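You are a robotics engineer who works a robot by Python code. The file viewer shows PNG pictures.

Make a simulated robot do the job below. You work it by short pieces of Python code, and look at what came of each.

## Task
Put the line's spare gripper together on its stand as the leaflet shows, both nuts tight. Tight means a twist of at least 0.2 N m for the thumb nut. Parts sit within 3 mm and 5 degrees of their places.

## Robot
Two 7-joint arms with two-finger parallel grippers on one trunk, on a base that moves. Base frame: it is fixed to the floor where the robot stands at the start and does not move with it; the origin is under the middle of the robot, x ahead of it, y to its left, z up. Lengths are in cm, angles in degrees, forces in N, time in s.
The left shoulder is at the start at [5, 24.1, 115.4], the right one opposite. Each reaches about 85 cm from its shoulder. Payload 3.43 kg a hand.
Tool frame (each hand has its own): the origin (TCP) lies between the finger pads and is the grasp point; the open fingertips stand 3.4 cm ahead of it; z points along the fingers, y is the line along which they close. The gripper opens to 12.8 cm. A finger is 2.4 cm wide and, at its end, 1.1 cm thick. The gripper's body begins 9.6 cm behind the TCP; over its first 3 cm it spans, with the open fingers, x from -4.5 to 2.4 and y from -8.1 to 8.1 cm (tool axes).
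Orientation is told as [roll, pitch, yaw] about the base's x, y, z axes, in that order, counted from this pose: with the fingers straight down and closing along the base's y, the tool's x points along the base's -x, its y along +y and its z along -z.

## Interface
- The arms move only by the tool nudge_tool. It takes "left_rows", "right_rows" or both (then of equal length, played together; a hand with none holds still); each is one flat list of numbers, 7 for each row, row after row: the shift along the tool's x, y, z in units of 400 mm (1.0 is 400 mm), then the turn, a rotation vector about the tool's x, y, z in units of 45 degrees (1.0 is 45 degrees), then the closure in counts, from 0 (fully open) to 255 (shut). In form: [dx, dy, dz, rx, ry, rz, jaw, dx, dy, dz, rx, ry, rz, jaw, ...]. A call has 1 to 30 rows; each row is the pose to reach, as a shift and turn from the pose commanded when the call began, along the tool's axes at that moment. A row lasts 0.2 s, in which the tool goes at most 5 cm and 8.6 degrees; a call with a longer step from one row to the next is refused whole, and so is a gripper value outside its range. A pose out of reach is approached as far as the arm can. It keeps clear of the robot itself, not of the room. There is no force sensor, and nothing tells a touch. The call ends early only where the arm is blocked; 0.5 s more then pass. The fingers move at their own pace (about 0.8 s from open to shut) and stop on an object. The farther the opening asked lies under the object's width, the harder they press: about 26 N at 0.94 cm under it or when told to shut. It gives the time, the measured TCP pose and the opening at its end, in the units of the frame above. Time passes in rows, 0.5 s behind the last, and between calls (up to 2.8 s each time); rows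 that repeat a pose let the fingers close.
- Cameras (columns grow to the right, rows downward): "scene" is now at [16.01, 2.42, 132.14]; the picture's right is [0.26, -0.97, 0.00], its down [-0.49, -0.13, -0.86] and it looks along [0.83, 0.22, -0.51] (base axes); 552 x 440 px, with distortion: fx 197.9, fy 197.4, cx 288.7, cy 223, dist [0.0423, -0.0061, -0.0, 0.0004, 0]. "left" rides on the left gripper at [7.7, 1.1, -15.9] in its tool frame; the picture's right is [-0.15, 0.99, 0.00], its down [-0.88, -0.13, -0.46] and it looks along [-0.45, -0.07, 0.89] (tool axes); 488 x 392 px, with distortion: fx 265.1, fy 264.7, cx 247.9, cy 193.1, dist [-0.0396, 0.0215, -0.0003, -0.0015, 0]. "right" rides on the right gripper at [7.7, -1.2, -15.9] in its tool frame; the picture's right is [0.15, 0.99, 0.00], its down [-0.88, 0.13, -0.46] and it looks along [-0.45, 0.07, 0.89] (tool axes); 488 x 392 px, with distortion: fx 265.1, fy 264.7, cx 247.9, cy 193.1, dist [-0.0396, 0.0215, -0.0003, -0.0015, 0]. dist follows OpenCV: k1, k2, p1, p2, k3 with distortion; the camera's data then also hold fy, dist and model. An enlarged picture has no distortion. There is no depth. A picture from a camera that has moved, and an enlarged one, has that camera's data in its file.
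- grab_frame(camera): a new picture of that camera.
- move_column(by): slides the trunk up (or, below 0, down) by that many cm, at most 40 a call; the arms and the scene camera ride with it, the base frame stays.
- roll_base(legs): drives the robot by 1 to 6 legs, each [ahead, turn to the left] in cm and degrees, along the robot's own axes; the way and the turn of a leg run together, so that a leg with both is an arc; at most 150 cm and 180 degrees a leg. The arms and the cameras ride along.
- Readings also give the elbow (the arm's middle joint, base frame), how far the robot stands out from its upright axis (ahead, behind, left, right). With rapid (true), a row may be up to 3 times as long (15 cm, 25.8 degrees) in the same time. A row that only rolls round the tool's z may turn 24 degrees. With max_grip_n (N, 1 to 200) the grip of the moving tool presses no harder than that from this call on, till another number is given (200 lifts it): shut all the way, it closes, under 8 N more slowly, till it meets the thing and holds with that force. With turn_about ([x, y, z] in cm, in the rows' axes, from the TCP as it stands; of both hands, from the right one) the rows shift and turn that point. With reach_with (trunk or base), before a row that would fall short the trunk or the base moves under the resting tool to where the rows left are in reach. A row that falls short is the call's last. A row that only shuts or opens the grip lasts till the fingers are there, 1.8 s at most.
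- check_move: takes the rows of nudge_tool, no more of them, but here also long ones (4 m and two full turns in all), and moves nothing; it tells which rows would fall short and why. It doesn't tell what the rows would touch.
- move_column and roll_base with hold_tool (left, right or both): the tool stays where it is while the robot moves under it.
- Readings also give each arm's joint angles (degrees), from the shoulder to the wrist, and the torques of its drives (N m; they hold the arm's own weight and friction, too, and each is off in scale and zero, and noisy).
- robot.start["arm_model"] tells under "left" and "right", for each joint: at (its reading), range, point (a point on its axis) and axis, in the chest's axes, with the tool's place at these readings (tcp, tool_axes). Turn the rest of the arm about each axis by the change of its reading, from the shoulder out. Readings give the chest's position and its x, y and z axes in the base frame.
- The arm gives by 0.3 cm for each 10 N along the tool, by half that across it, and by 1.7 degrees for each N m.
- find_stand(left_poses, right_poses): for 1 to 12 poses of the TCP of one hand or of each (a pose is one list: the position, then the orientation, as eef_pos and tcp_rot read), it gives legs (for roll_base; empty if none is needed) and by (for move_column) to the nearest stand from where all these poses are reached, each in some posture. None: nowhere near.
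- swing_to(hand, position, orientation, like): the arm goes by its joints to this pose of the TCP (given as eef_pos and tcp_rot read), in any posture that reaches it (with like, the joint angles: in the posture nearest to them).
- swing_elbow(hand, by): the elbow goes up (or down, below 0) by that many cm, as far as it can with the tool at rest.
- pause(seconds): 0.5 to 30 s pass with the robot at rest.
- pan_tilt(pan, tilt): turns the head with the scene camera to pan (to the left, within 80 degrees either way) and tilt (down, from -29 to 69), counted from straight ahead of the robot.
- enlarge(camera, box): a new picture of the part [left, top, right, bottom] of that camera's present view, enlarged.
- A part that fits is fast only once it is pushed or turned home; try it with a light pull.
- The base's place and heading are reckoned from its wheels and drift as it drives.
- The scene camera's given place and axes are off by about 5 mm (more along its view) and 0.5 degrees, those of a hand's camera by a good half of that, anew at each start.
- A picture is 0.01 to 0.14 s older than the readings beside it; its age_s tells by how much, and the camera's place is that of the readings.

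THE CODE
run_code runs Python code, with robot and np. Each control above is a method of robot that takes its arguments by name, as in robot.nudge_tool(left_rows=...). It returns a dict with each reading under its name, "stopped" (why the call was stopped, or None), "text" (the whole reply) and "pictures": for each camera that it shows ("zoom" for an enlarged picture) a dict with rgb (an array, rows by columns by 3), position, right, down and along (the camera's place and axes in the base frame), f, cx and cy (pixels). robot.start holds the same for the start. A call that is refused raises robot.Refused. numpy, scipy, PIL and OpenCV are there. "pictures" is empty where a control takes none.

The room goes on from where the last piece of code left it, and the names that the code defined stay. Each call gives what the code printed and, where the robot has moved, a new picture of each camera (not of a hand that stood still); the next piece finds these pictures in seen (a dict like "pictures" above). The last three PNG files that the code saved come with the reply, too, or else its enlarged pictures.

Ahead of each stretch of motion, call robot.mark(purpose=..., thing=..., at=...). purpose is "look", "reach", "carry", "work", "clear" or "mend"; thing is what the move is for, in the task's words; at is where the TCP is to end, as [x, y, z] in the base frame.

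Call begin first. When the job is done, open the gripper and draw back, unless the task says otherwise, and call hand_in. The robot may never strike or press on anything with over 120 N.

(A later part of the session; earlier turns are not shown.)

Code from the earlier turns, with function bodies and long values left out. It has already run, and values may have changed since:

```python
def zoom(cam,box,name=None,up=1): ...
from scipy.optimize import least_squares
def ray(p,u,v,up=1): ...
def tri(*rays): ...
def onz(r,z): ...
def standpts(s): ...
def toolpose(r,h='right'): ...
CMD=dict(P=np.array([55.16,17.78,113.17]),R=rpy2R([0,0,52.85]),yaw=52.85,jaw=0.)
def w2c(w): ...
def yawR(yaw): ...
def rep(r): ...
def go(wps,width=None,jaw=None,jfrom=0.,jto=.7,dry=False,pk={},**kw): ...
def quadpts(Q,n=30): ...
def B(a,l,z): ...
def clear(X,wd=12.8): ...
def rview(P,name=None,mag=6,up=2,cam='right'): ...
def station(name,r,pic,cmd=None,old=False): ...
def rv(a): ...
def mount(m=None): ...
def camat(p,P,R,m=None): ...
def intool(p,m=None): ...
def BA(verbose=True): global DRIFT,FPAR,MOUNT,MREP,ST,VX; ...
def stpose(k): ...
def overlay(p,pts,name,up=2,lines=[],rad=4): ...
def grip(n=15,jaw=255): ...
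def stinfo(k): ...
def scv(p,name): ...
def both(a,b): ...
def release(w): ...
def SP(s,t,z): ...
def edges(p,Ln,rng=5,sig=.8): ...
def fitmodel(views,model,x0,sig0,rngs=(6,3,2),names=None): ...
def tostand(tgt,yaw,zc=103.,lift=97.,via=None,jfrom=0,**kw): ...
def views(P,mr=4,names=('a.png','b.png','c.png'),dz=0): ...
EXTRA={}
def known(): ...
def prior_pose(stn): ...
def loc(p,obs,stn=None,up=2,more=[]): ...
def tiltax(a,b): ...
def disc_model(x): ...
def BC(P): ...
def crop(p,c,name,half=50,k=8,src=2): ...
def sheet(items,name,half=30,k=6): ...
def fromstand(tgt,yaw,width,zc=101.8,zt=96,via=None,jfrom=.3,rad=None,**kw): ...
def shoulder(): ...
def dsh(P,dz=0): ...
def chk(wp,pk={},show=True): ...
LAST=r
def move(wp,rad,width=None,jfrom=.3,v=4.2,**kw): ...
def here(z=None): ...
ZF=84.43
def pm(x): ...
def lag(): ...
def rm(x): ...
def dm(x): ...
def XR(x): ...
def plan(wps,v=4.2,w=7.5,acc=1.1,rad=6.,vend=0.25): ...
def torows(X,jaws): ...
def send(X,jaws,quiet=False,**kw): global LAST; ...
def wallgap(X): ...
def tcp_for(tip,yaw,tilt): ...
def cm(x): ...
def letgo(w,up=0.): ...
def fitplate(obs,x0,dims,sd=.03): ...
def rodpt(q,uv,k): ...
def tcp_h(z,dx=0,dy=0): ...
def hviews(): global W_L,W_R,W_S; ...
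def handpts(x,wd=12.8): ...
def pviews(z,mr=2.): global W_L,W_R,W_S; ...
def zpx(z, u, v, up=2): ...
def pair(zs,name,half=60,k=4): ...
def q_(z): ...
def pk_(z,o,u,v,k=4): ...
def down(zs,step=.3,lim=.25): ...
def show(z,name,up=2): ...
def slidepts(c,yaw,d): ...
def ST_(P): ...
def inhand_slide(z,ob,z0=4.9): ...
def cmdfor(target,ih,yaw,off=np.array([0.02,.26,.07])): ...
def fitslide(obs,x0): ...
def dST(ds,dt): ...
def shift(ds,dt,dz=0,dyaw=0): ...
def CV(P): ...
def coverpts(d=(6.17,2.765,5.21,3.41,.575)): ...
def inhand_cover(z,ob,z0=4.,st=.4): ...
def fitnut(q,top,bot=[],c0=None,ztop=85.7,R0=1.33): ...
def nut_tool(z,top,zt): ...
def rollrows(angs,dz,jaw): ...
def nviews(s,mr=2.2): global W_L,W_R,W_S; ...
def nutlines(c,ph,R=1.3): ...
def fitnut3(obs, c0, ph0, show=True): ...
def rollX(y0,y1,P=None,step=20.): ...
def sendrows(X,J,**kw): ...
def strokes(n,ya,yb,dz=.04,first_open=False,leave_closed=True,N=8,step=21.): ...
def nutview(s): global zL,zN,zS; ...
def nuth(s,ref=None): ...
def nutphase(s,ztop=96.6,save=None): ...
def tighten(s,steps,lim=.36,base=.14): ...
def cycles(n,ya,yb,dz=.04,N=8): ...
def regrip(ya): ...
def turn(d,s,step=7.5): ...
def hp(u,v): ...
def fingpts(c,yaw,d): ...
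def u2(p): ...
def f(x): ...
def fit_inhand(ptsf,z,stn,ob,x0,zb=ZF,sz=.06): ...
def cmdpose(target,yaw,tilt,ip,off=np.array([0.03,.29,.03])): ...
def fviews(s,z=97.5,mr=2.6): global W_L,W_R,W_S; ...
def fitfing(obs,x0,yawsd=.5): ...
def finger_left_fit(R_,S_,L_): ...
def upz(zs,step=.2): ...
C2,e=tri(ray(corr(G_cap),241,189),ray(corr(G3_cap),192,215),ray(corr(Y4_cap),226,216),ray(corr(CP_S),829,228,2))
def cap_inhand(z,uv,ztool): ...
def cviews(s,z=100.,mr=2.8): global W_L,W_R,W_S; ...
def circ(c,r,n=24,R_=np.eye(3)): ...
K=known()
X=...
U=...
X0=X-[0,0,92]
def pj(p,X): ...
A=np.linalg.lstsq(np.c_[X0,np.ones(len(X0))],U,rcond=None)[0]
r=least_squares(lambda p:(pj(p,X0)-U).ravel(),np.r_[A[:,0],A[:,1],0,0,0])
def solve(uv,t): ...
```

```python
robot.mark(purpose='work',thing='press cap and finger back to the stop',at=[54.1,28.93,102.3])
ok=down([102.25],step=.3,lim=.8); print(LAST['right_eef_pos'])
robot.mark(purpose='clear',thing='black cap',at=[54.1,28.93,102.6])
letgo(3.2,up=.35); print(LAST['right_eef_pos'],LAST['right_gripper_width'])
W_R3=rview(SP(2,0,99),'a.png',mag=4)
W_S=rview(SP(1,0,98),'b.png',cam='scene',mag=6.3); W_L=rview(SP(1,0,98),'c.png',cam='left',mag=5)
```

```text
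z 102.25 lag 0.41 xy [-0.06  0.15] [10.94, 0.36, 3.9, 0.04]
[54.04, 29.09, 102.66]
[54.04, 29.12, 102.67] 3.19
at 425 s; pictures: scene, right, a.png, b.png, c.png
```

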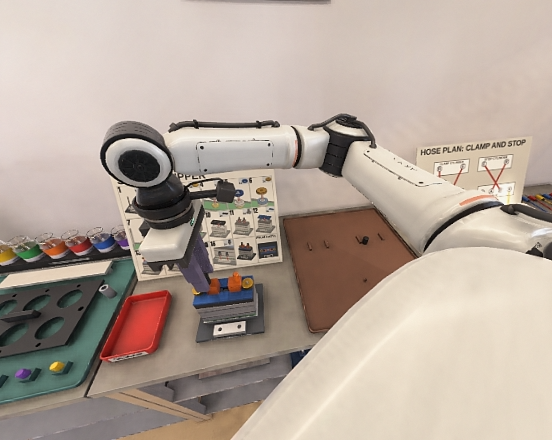

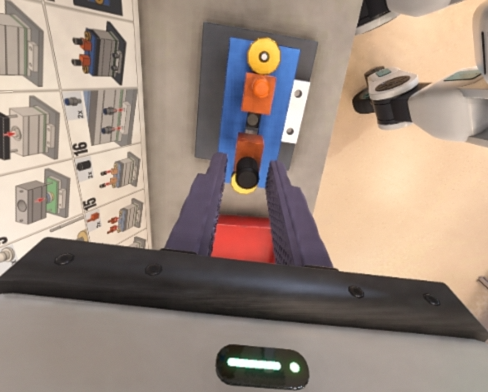

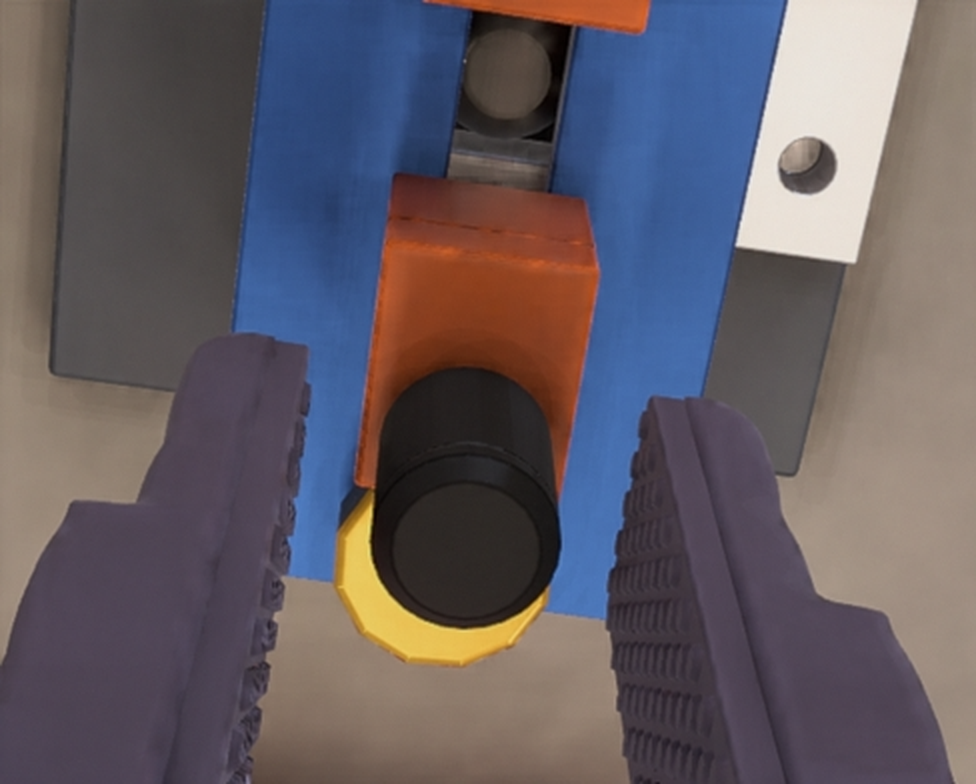

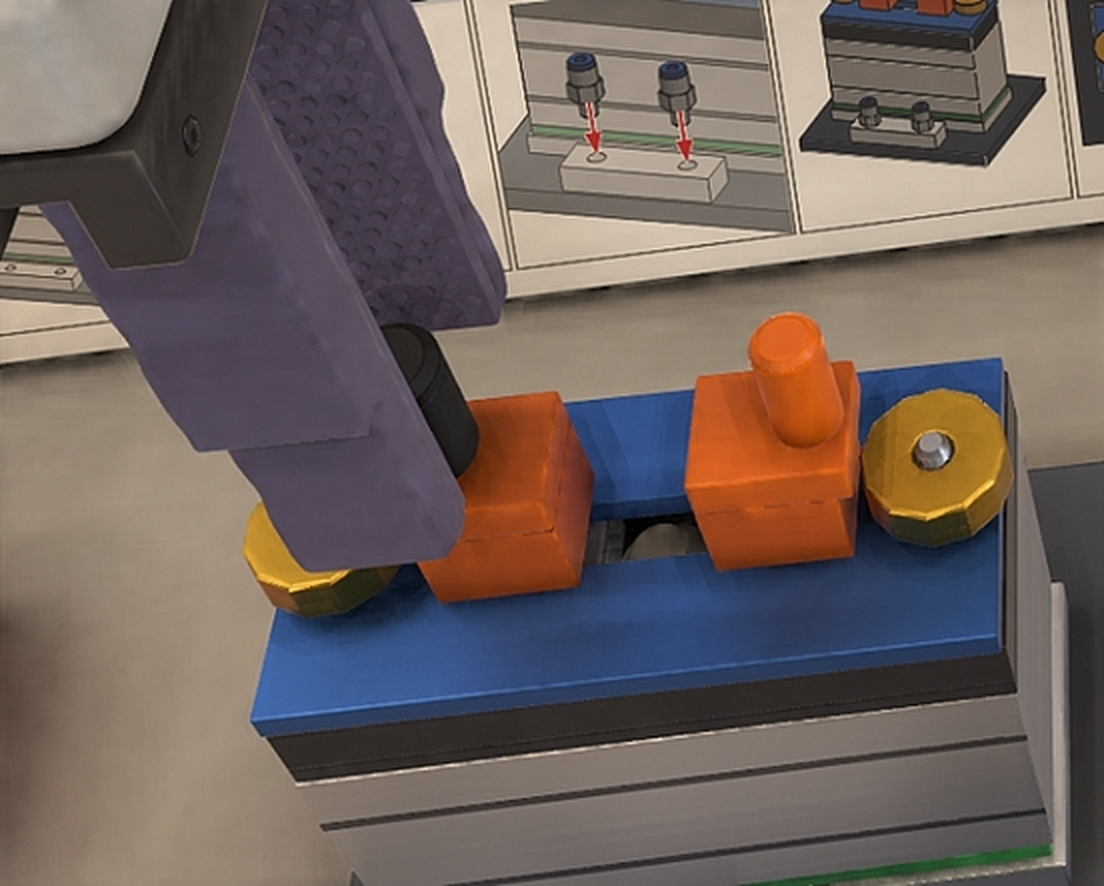

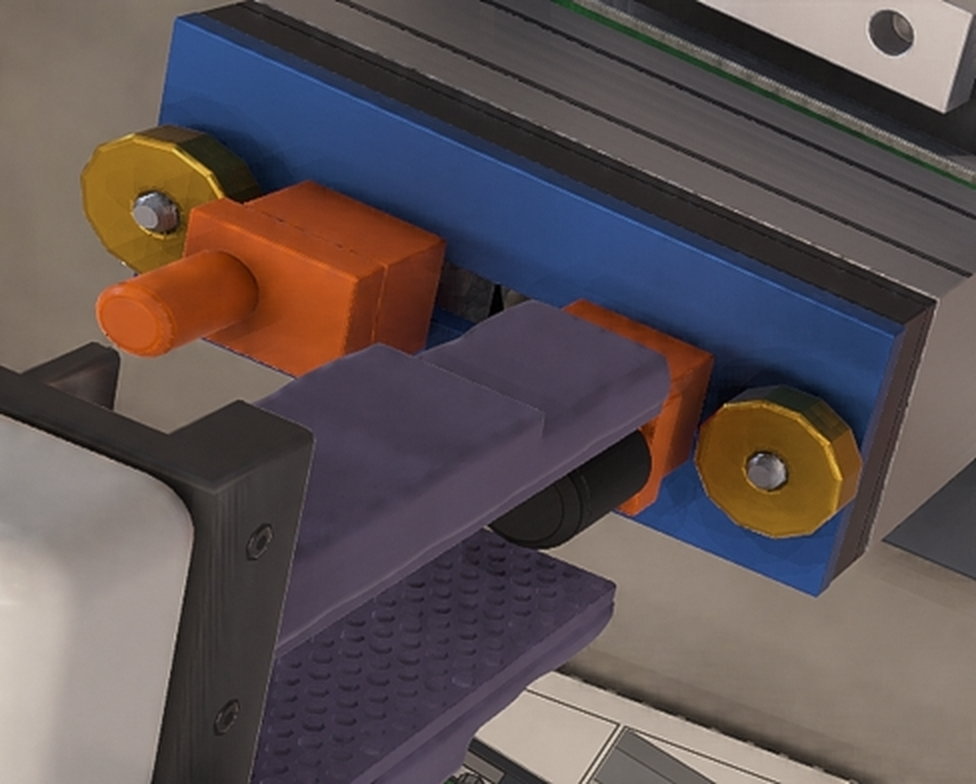

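```python
G=np.array([C2[0]+.05,C2[1]-.24,ZF+1.1+3.4]); H=G+[0,0,3.0]
P0=CMD['P'].copy()
wp=[(np.r_[P0[:2],107.8],108.14),(np.r_[P0[:2]+ (G[:2]-P0[:2])*.42,107.8],108.14),(np.r_[G[:2],98.5],108.14),(H,108.14)]
X,j=go(wp,dry=True,pk=dict(rad=[1.8,8,3],v=4.2)); print(np.round(X,1)); print(clear(X,6),wallgap(X))
robot.mark(purpose='reach',thing='second black cap',at=G.tolist())
move(wp,[1.8,8,3])
W_R=rview(C2-[0,0,1],'a.png',mag=3); station('W',LAST,W_R,CMD)
S1=rview(SP(1,0,98),'b.png',cam='scene',mag=6.3); L1=rview(SP(1,0,98),'c.png',cam='left',mag=4.2)
```

```text
[[ 54.1  28.9 103.3 108.1   0. ]
 [ 54.1  28.9 105.1 108.1   0. ]
 [ 54.6  28.4 107.5 108.1   0. ]
 [ 56.9  25.6 107.8 108.1   0. ]
 [ 59.4  22.5 107.8 108.1   0. ]
 [ 62.   19.4 107.8 108.1   0. ]
 [ 64.5  16.4 107.7 108.1   0. ]
 [ 67.   13.3 107.3 108.1   0. ]
 [ 69.5  10.3 106.6 108.1   0. ]
 [ 72.    7.3 105.5 108.1   0. ]
 [ 74.4   4.4 104.3 108.1   0. ]
 [ 76.9   1.4 103.1 108.1   0. ]
 [ 79.3  -1.5 101.9 108.1   0. ]
 [ 81.7  -4.4 100.7 108.1   0. ]
 [ 84.1  -7.4  99.4 108.1   0. ]
 [ 85.8  -9.4  97.1 108.1   0. ]
 [ 86.   -9.6  94.4 108.1   0. ]
 [ 86.   -9.6  92.7 108.1   0. ]
 [ 86.   -9.6  91.9 108.1   0. ]]
12.5 11.7
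rows 19 leaflet 12.5 dmin 33.4 dmax 41.8 every row is in reach
t 428.9 cmd [85.99 -9.6  91.93] 108.14 meas-cmd [-0.21  0.03  0.01] [-0.16  0.16 -0.14] w 3.19 
   q [75.2, 100.3, -87.9, 101.6, 90.2, -77.4, -53.8] tq [4.26, 2.76, 5.54, 0.23, -0.04, 0.04, 0.15] chest [22.4, -0.04, 121.07] elbow [67.52, -31.87, 121.91]
at 429 s; pictures: scene, right, a.png, b.png, c.png
```

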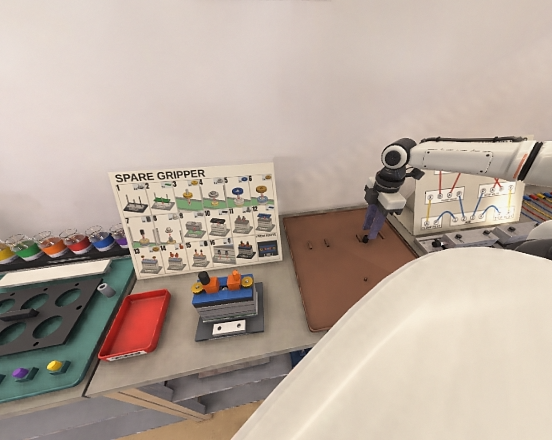

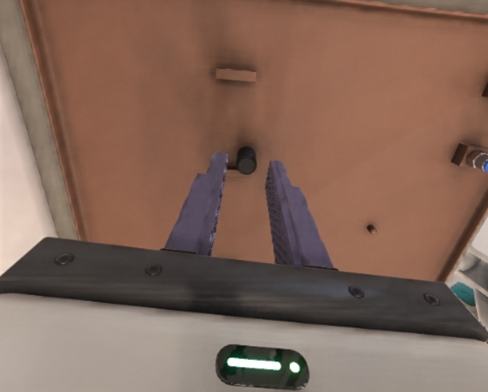

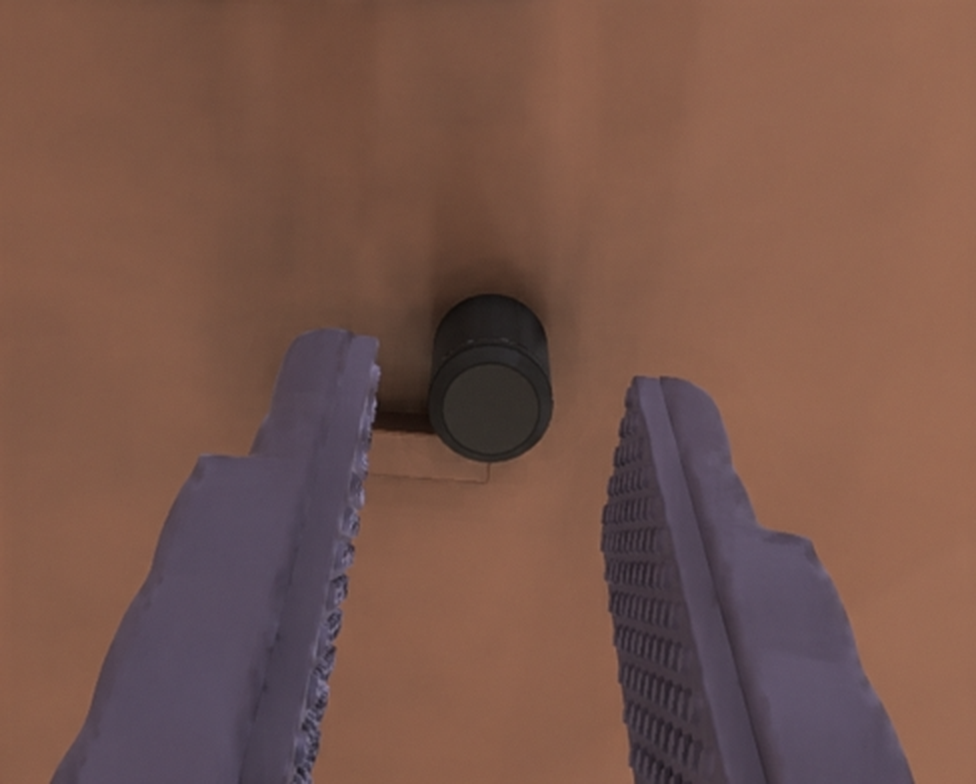

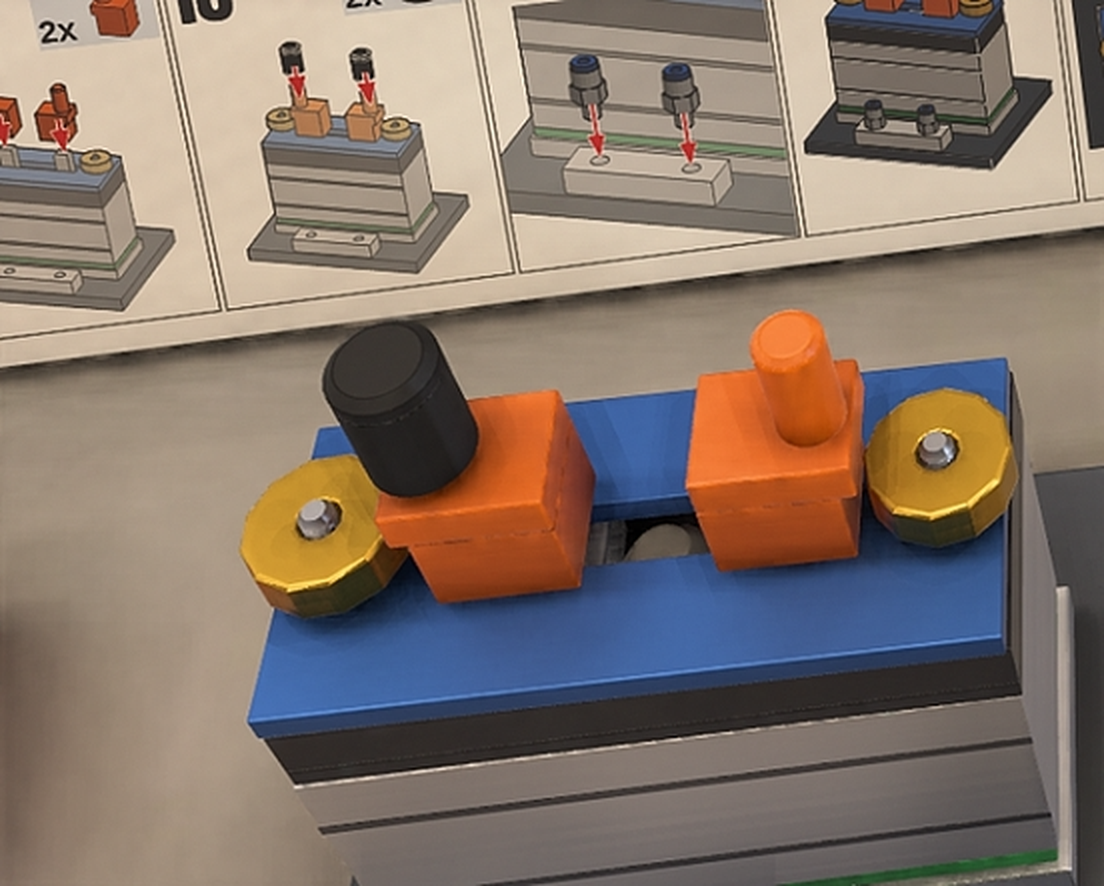

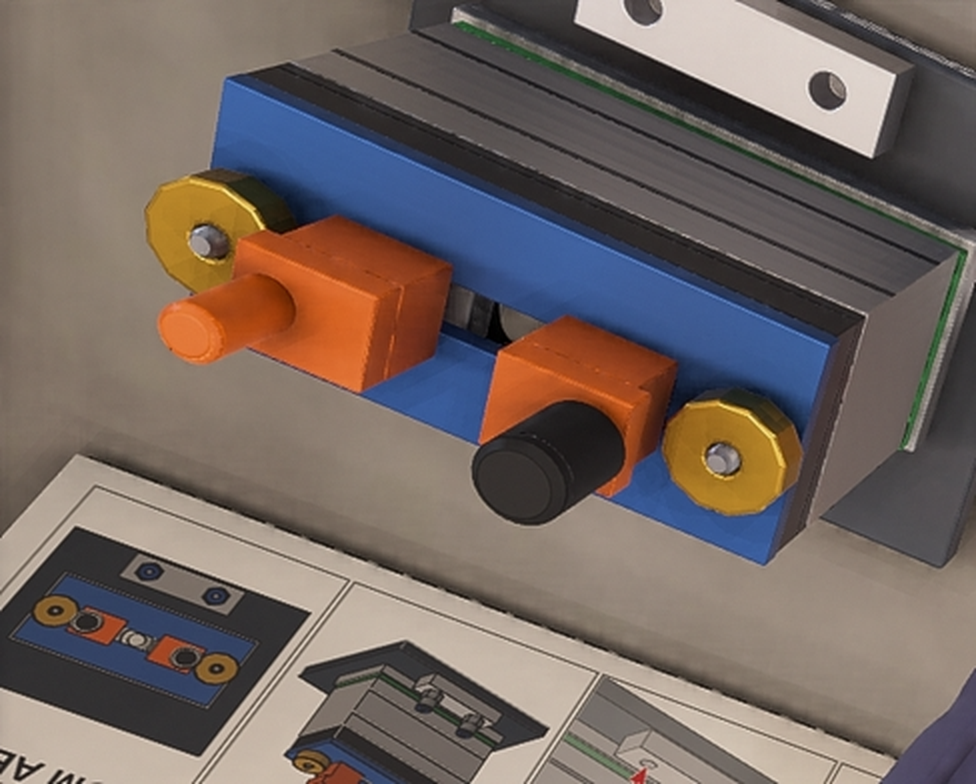

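```python
qS=loc(S1,dict(cFL=(248,721),cFR=(1003,636),cBR=(1007,359),cBL=(318,429),rodL=(313,511),rodR=(935,443),pegR=(788,338)))
qL=loc(L1,dict(cFR=(226,78),cFL=(833,345),cBL=(767,564),rodR=(203,243),rodL=(719,459),pegR=(185,332),holeL=(827,90)))
c=tri(ray(qS,381,358,2),ray(qL,513,479,2)); print(c, ST_(c[0] if isinstance(c,tuple) else c))
print('cap2 in tool',cap_inhand(W_R,(491,409),91.93-86.9))
P,R=prior_pose('W'); print(P-CMD['P'], onz(ray(camat(W_R,P,R),491,409,2),86.9))
Z_fit=rview(np.array([67.52,-18.86,86.5]),'a.png',mag=8)
```

```text
scene loc [-0.08 -0.08 -0.    0.01  0.01 -0.03] res [ 0.   0.7 -0.5  0.8 -0.   0.   0.6 -0.2  0.   0.1 -0.1 -0.3 -0.1 -1.8]
left loc [-0.04  0.06  0.01 -0.02  0.05  0.02] res [ 0.3 -0.9 -1.3 -0.9 -0.3 -0.2 -0.2  0.4  0.1  1.2  0.3  0.5  0.7 -0.1]
(array([ 54.11,  29.12, 100.94]), [0.035, 0.035]) [  2.97   0.04 100.94]
cap2 in tool [-0.19 -0.01  5.03]
[-0.16 -0.02 -0.06] [85.77 -9.47 86.9 ]
at 429 s; pictures: a.png
```

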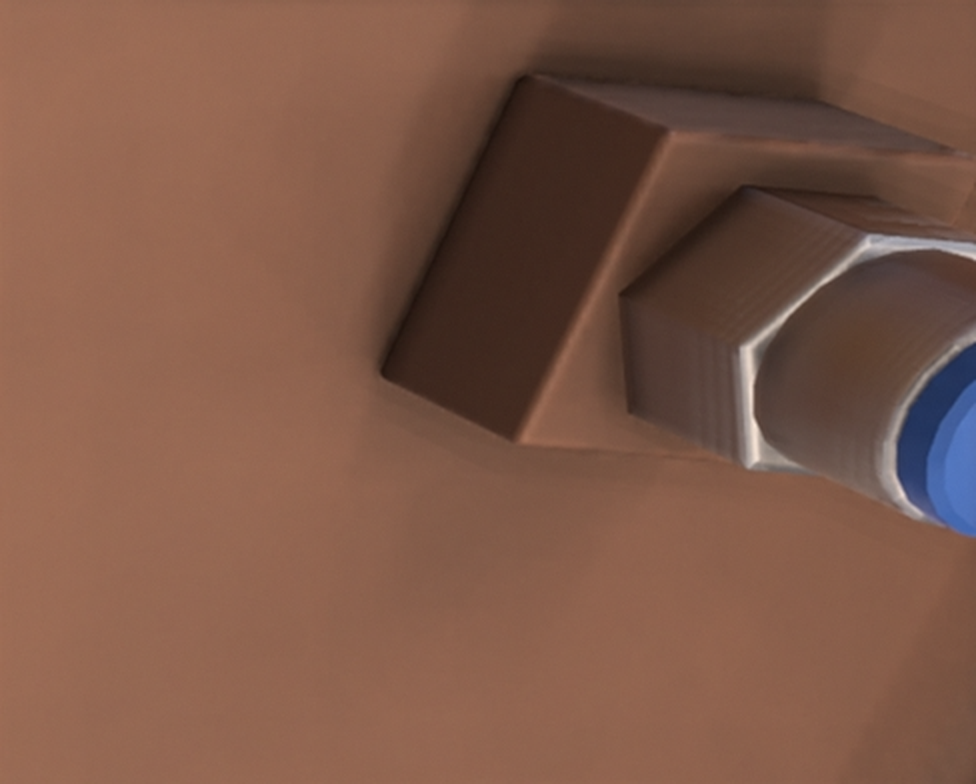

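```python
G=np.r_[CMD['P'][:2]+(CMD['R']@[-.15,0,0])[:2],ZF+1.1+3.4]
robot.mark(purpose='reach',thing='second black cap',at=G.tolist())
send([np.r_[G[:2],z,108.14,0] for z in (91.2,90.2,89.4,G[2])],[CMD['jaw']]*4)
grip(20)
W_R=rview(CMD['P']-[0,0,3],'a.png',mag=4); station('W',LAST,W_R,CMD)
Z_fitb=rview(np.array([67.52,-18.86,86.5]),'b.png',mag=8)
```

```text
t 430.0 cmd [85.94 -9.46 88.93] 108.14 meas-cmd [-0.14  0.16 -0.1 ] [-0.16  0.16 -0.14] w 3.19 
   q [72.6, 98.6, -90.7, 100.3, 89.5, -72.0, -53.3] tq [4.18, 3.0, 5.36, 0.09, -0.07, 0.01, 0.17] chest [22.4, -0.04, 121.07] elbow [67.81, -31.37, 121.88]
t 431.2 cmd [85.94 -9.46 88.93] 108.14 meas-cmd [-0.13  0.16 -0.1 ] [-0.16  0.16 -0.14] w 1.75 
   q [72.6, 98.6, -90.7, 100.3, 89.4, -72.0, -53.3] tq [4.38, 3.11, 5.3, -0.11, 0.02, 0.0, 0.09] chest [22.4, -0.04, 121.07] elbow [67.81, -31.37, 121.88]
at 431 s; pictures: scene, right, a.png, b.png
```

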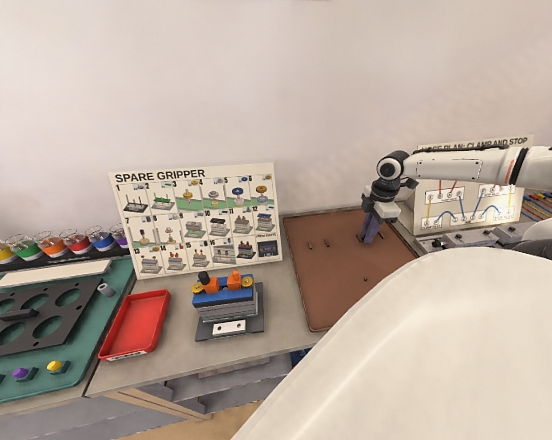

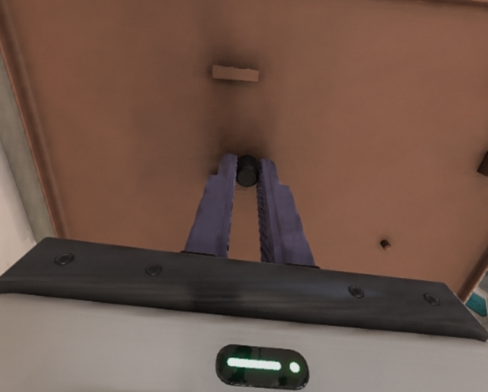

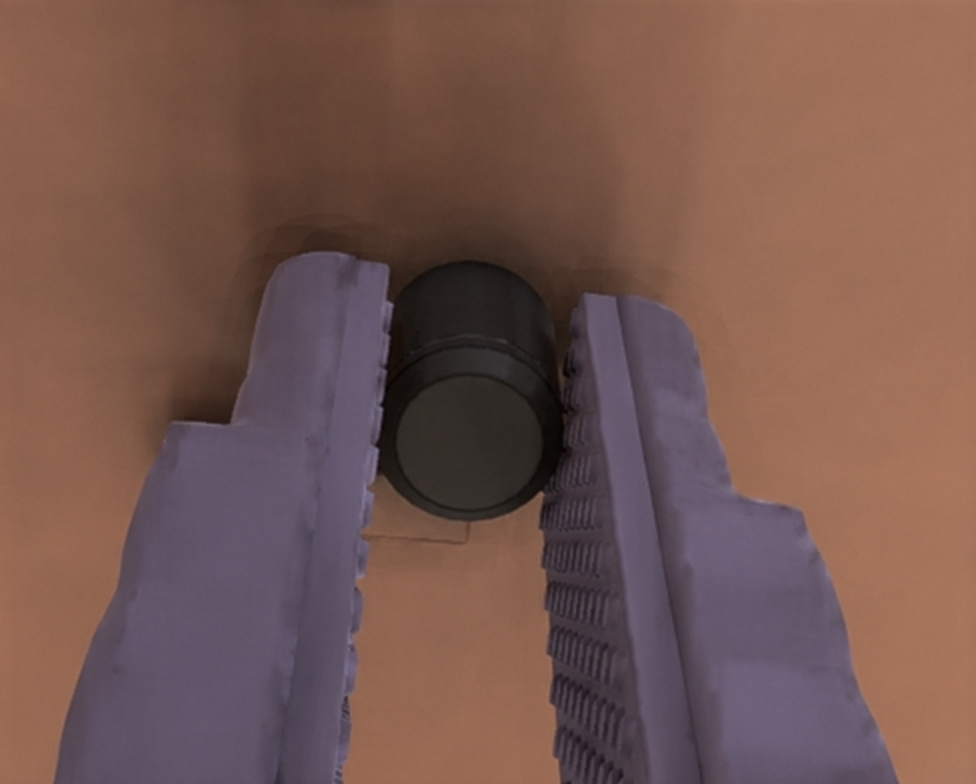

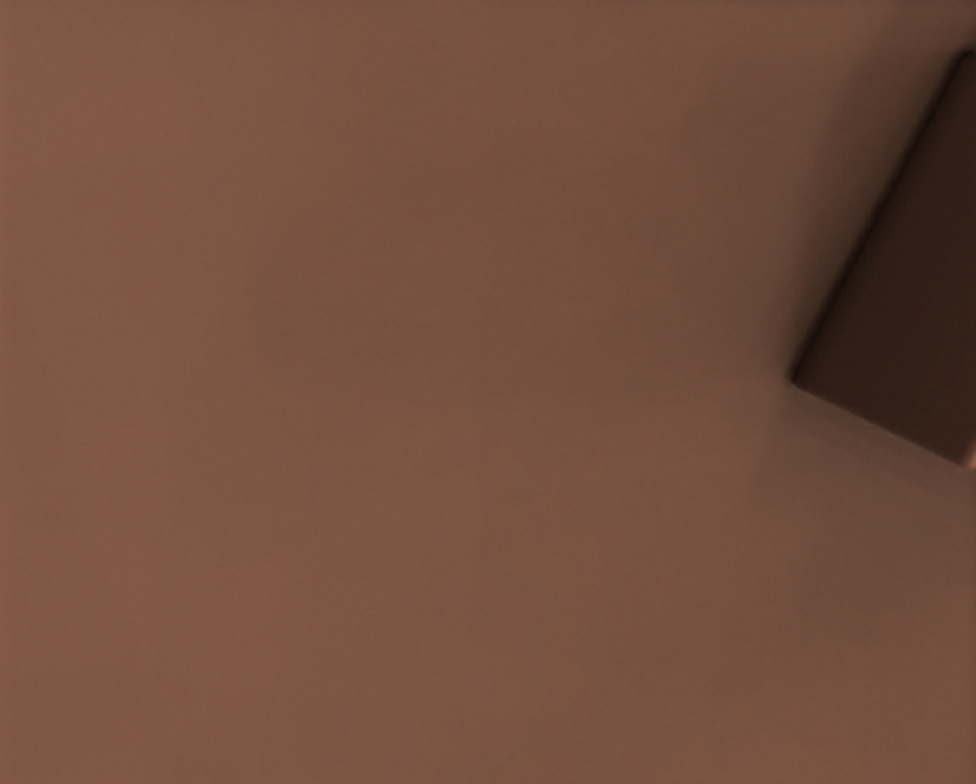

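```python
t=cap_inhand(W_R,(470,443),88.86-86.9); print(t)
ICAP=np.array([t[0]+.03,t[1],t[2]+2.47])
T=cmdpose(EXTRA['pegR']+[0,0,.5],108.14,0,ICAP,off=np.array([.03,.22,.03])); print(T)
P0=CMD['P'].copy()
wp=[(np.r_[P0[:2],96.5],108.14),(np.r_[P0[:2]+(T[:2]-P0[:2])*.62,107.5],108.14),(np.r_[T[:2],107.5],108.14),(T,108.14)]
robot.mark(purpose='carry',thing='second black cap',at=T.tolist())
move(wp,[3,8,1.2])
cviews(-3.3)
```

```text
[0.07 0.01 1.96]
[ 56.04  23.   105.35]
rows 17 leaflet 11.7 dmin 32.1 dmax 42.2 every row is in reach
t 435.0 cmd [ 56.04  23.   105.35] 108.14 meas-cmd [-0.01  0.11 -0.05] [-0.16  0.16 -0.14] w 1.75 
   q [94.4, 36.8, -79.0, 113.7, 99.0, -100.9, 23.1] tq [11.72, 0.47, 5.02, -0.49, -0.08, 0.02, 0.05] chest [22.46, 0.02, 120.63] elbow [74.28, -0.21, 123.01]
at 435 s; pictures: scene, right, a.png, b.png, c.png
```

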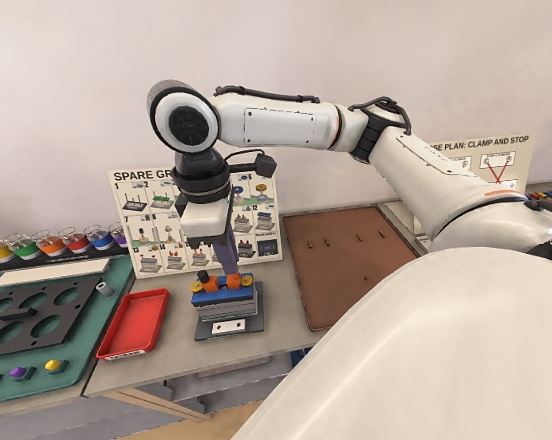

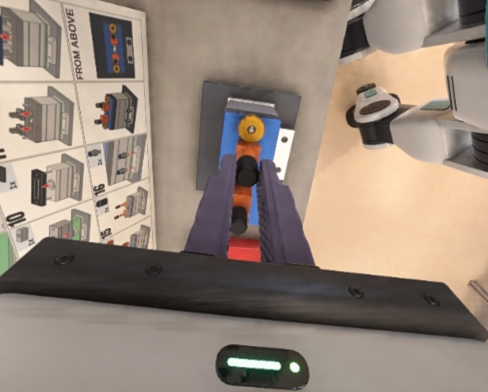

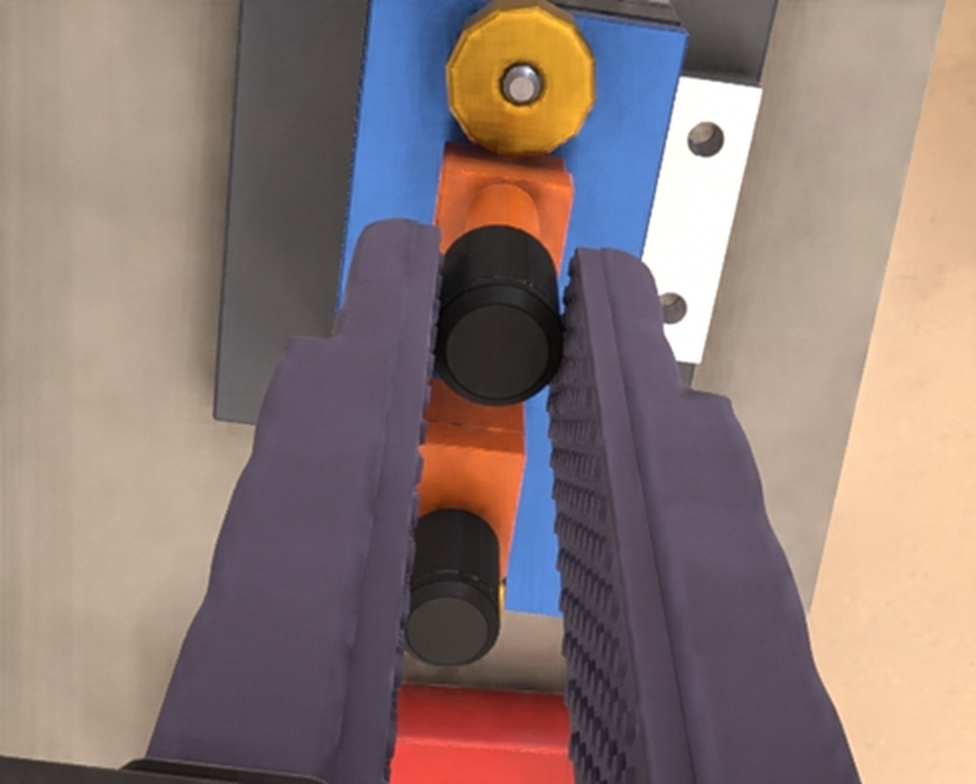

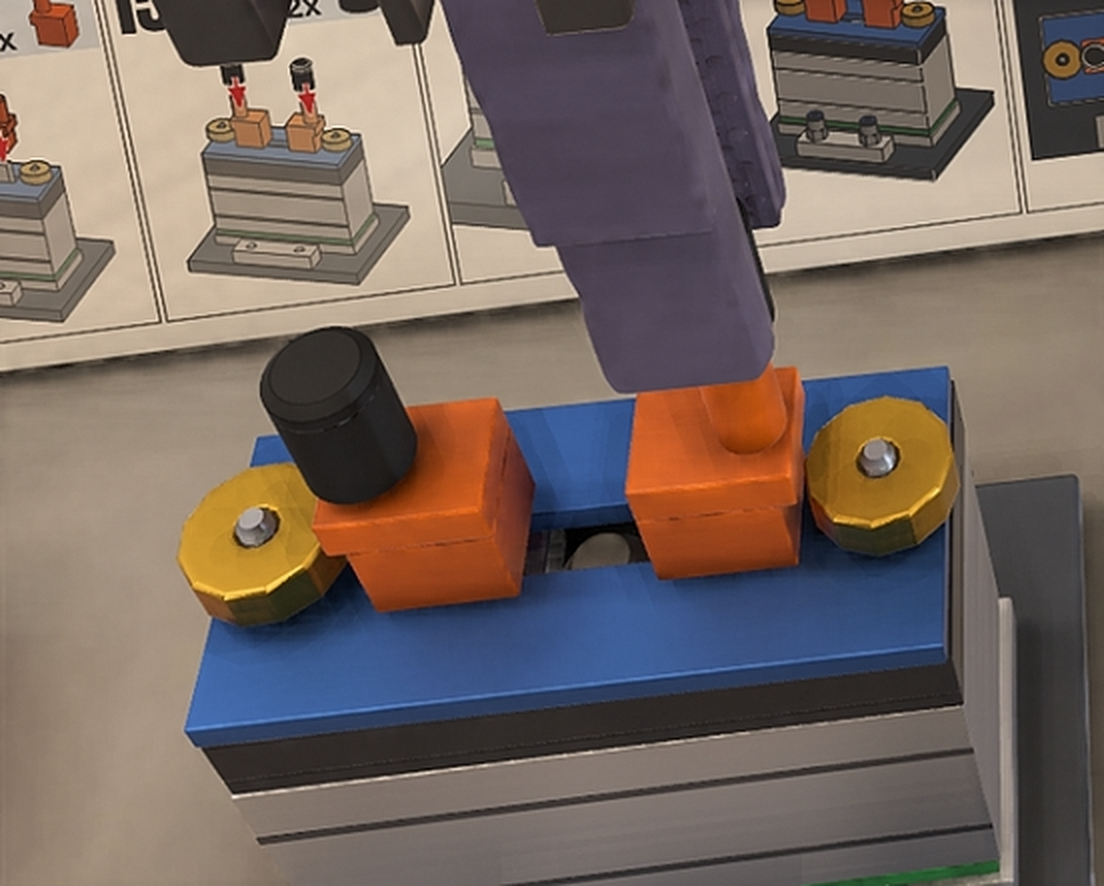

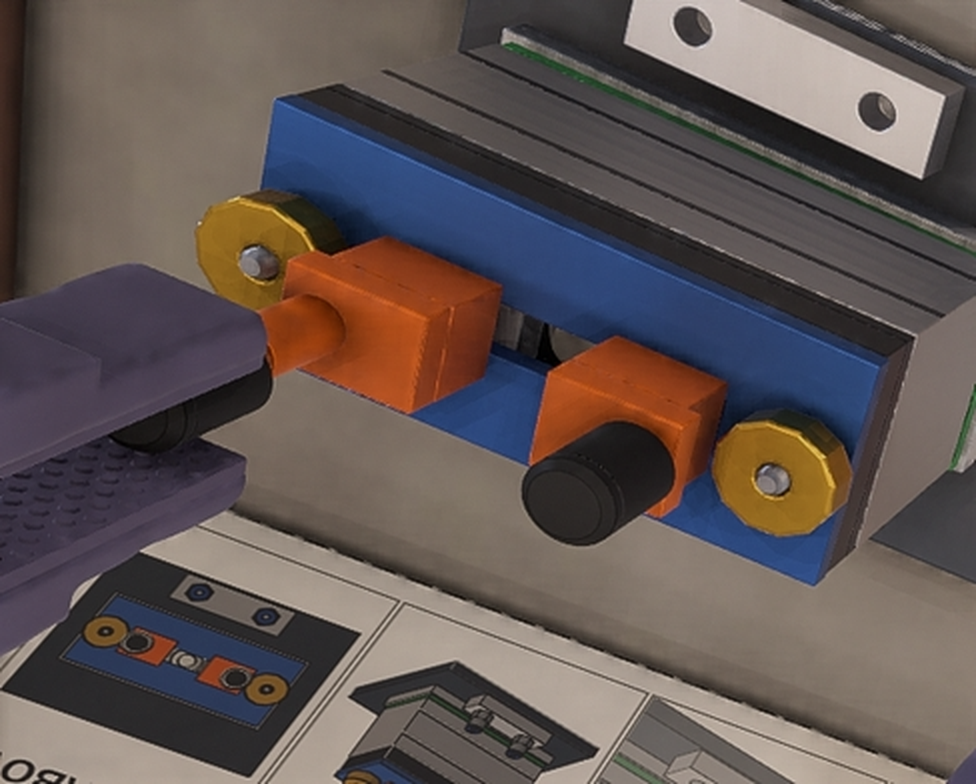

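```python
qR=loc(W_R,dict(rodR=(521,87),holeR=(706,139),blkFR=(762,87),blkFL=(701,363),cFR=(685,31),stBL=(215,418)),'W')
qS=loc(W_S,dict(cFL=(186,731),cFR=(945,646),cBR=(948,367),cBL=(257,437),rodL=(250,520),rodR=(876,450)))
qL=loc(W_L,dict(cFR=(276,99),cFL=(880,365),cBL=(815,585),rodR=(254,263),rodL=(769,481),holeL=(877,111),holeR=(692,26)))
P,R=stpose('W'); print(P,P-CMD['P'])
print('inhand',cap_inhand(W_R,(496,351),1.96))
cb=P+R@ICAP; print('cap bottom',cb,ST_(cb),'peg',ST_(EXTRA['pegR']))
c=tri(ray(qS,319,365,2),ray(qL,563,501,2),ray(qR,447,629,2)); print('cap1',c,ST_(c[0]))
for q,nm in [(qR,'a.png'),(qS,'b.png'),(qL,'c.png')]:
    pts=np.vstack([circ(cb,.89),circ(cb+[0,0,2.45],.89),circ(EXTRA['pegR']-[0,0,2.43],.6)])
    overlay(q,pts,nm,rad=1)
```

```text
right loc [-0.    0.17 -0.02  0.1  -0.02  0.08] res [-0.5 -0.2 -0.5 -0.5 -0.2  0.2 -1.3 -0.4  1.   0.3 23.   2.3]
W true [ 56.07  23.33 105.29] true-cmd [ 0.02  0.32 -0.06] [ 0.02  0.16 -0.14]
scene loc [-0.05 -0.05  0.02  0.01  0.01  0.04] res [-0.4  0.2 -0.6 -0.1  0.4  0.   0.2  0.3  0.3 -0.3  0.  -0.1]
left loc [-0.01  0.03 -0.05 -0.06  0.06  0.01] res [ 0.2 -0.7 -0.3 -0.4  0.3 -0.5 -0.6  1.1 -0.3  0.5  0.1 -0.   0.6  0.2]
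[ 56.07  23.33 105.29] [ 0.02  0.32 -0.06]
inhand [ 0.06 -0.02  1.96]
cap bottom [ 56.07  23.23 100.86] [ -3.24   0.07 100.86] peg [ -3.34   0.06 100.45]
cap1 (array([ 54.11,  29.12, 100.93]), [0.029, 0.02, 0.016]) [  2.97   0.04 100.93]
at 435 s; pictures: a.png, b.png, c.png
```

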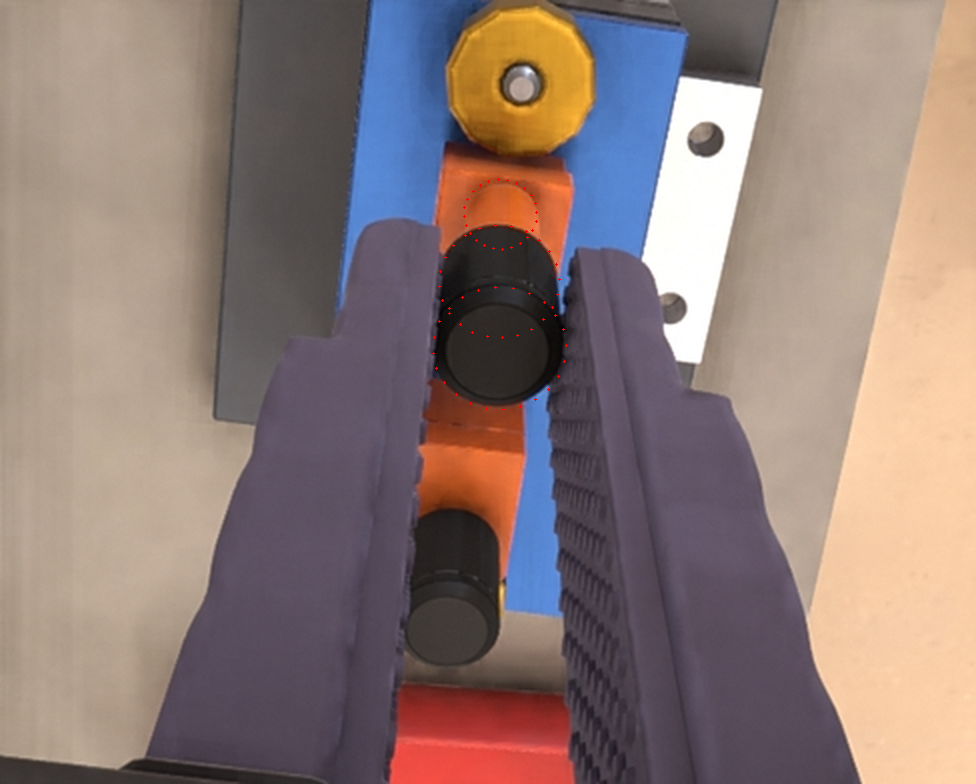

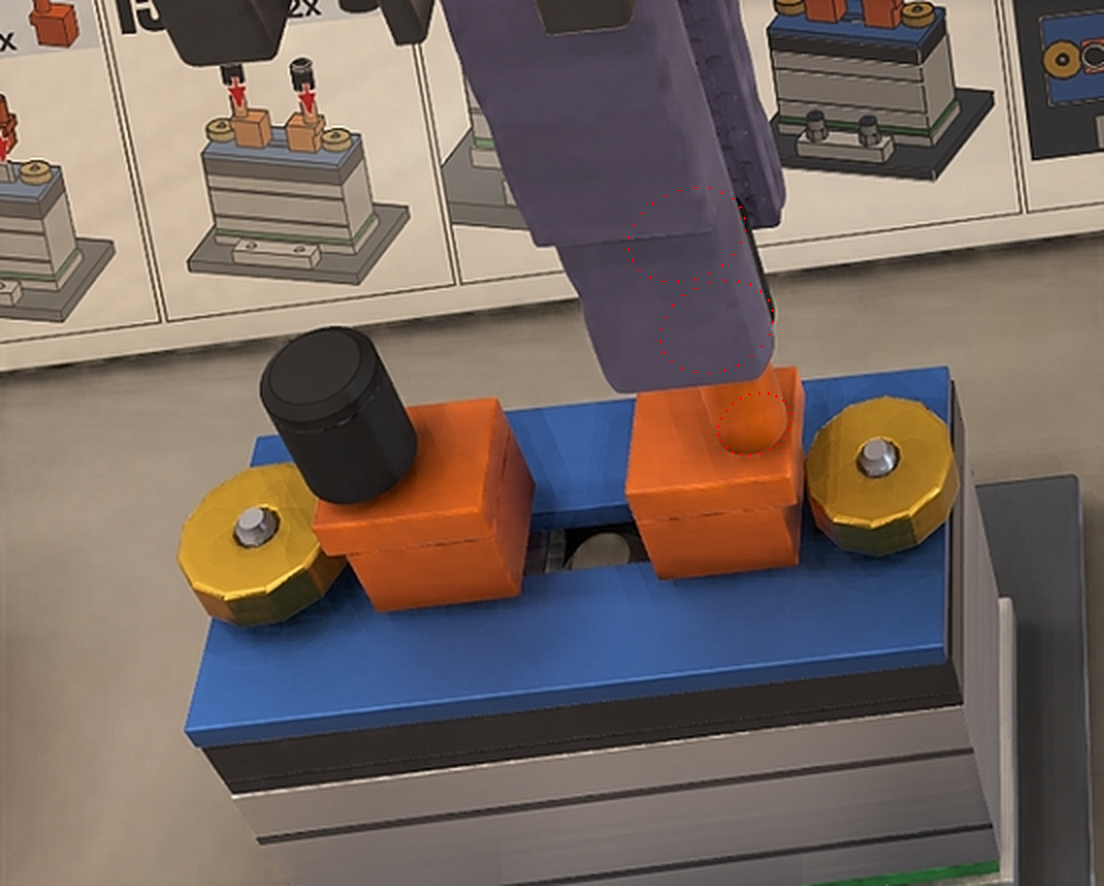

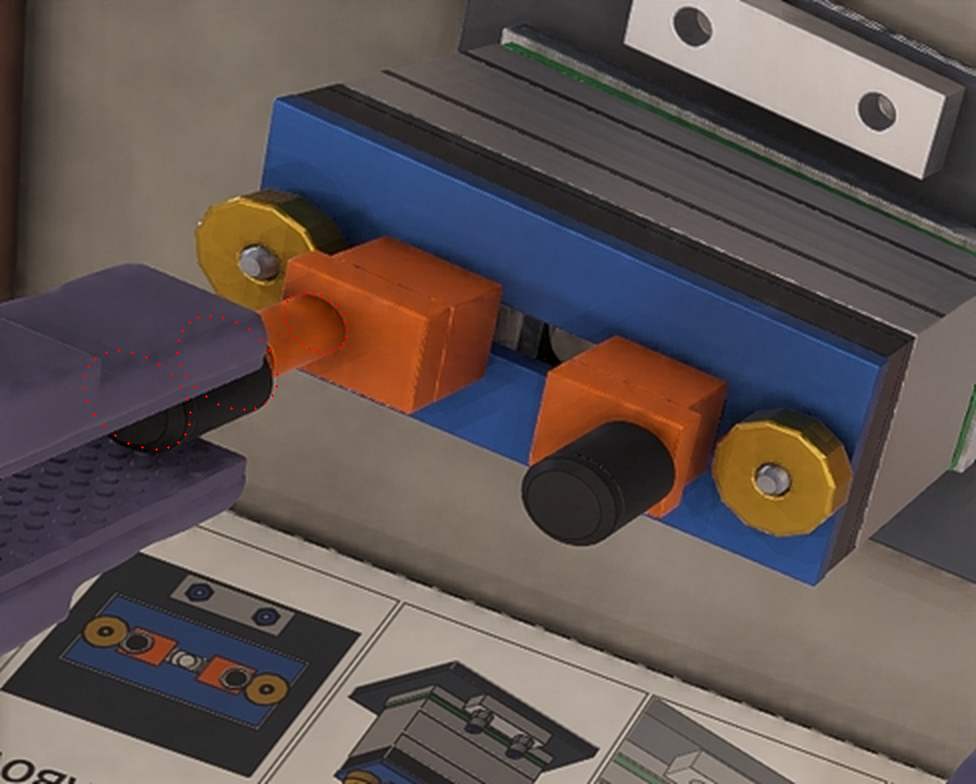

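```python
robot.mark(purpose='carry',thing='second black cap onto the right finger peg',at=[56.05,22.96,102.9])
shift(-0.04,0,-0.3)
ok=down([104.5,103.2],step=.3,lim=.3); print(ok)
if ok:
    robot.mark(purpose='work',thing='press the second black cap home',at=[56.05,22.96,102.7])
    for z in [102.5,102.15,101.75]:
        ok=down([z],step=.25,lim=1.0); print(LAST['right_eef_pos'],LAST['right_gripper_width'])
        if not ok: break
cviews(-3.3,z=99.5)
```

```text
z 104.5 lag 0.05 xy [-0.18  0.27] [11.63, 0.42, 4.9, -0.24]
z 103.2 lag 0.03 xy [0.   0.17] [11.6, 0.85, 4.86, -0.12]
True
z 102.5 lag 0.25 xy [-0.05  0.11] [9.67, -0.25, 3.6, -0.1]
[56.01, 23.08, 102.75] 1.75
z 102.15 lag 0.59 xy [-0.05  0.11] [7.29, 0.59, 1.62, -0.27]
[56.01, 23.08, 102.74] 1.75
z 101.75 lag 0.79 xy [-0.13  0.17] [6.14, 0.46, 0.65, 0.14]
[55.93, 23.14, 102.54] 1.76
at 440 s; pictures: scene, right, a.png, b.png, c.png
```

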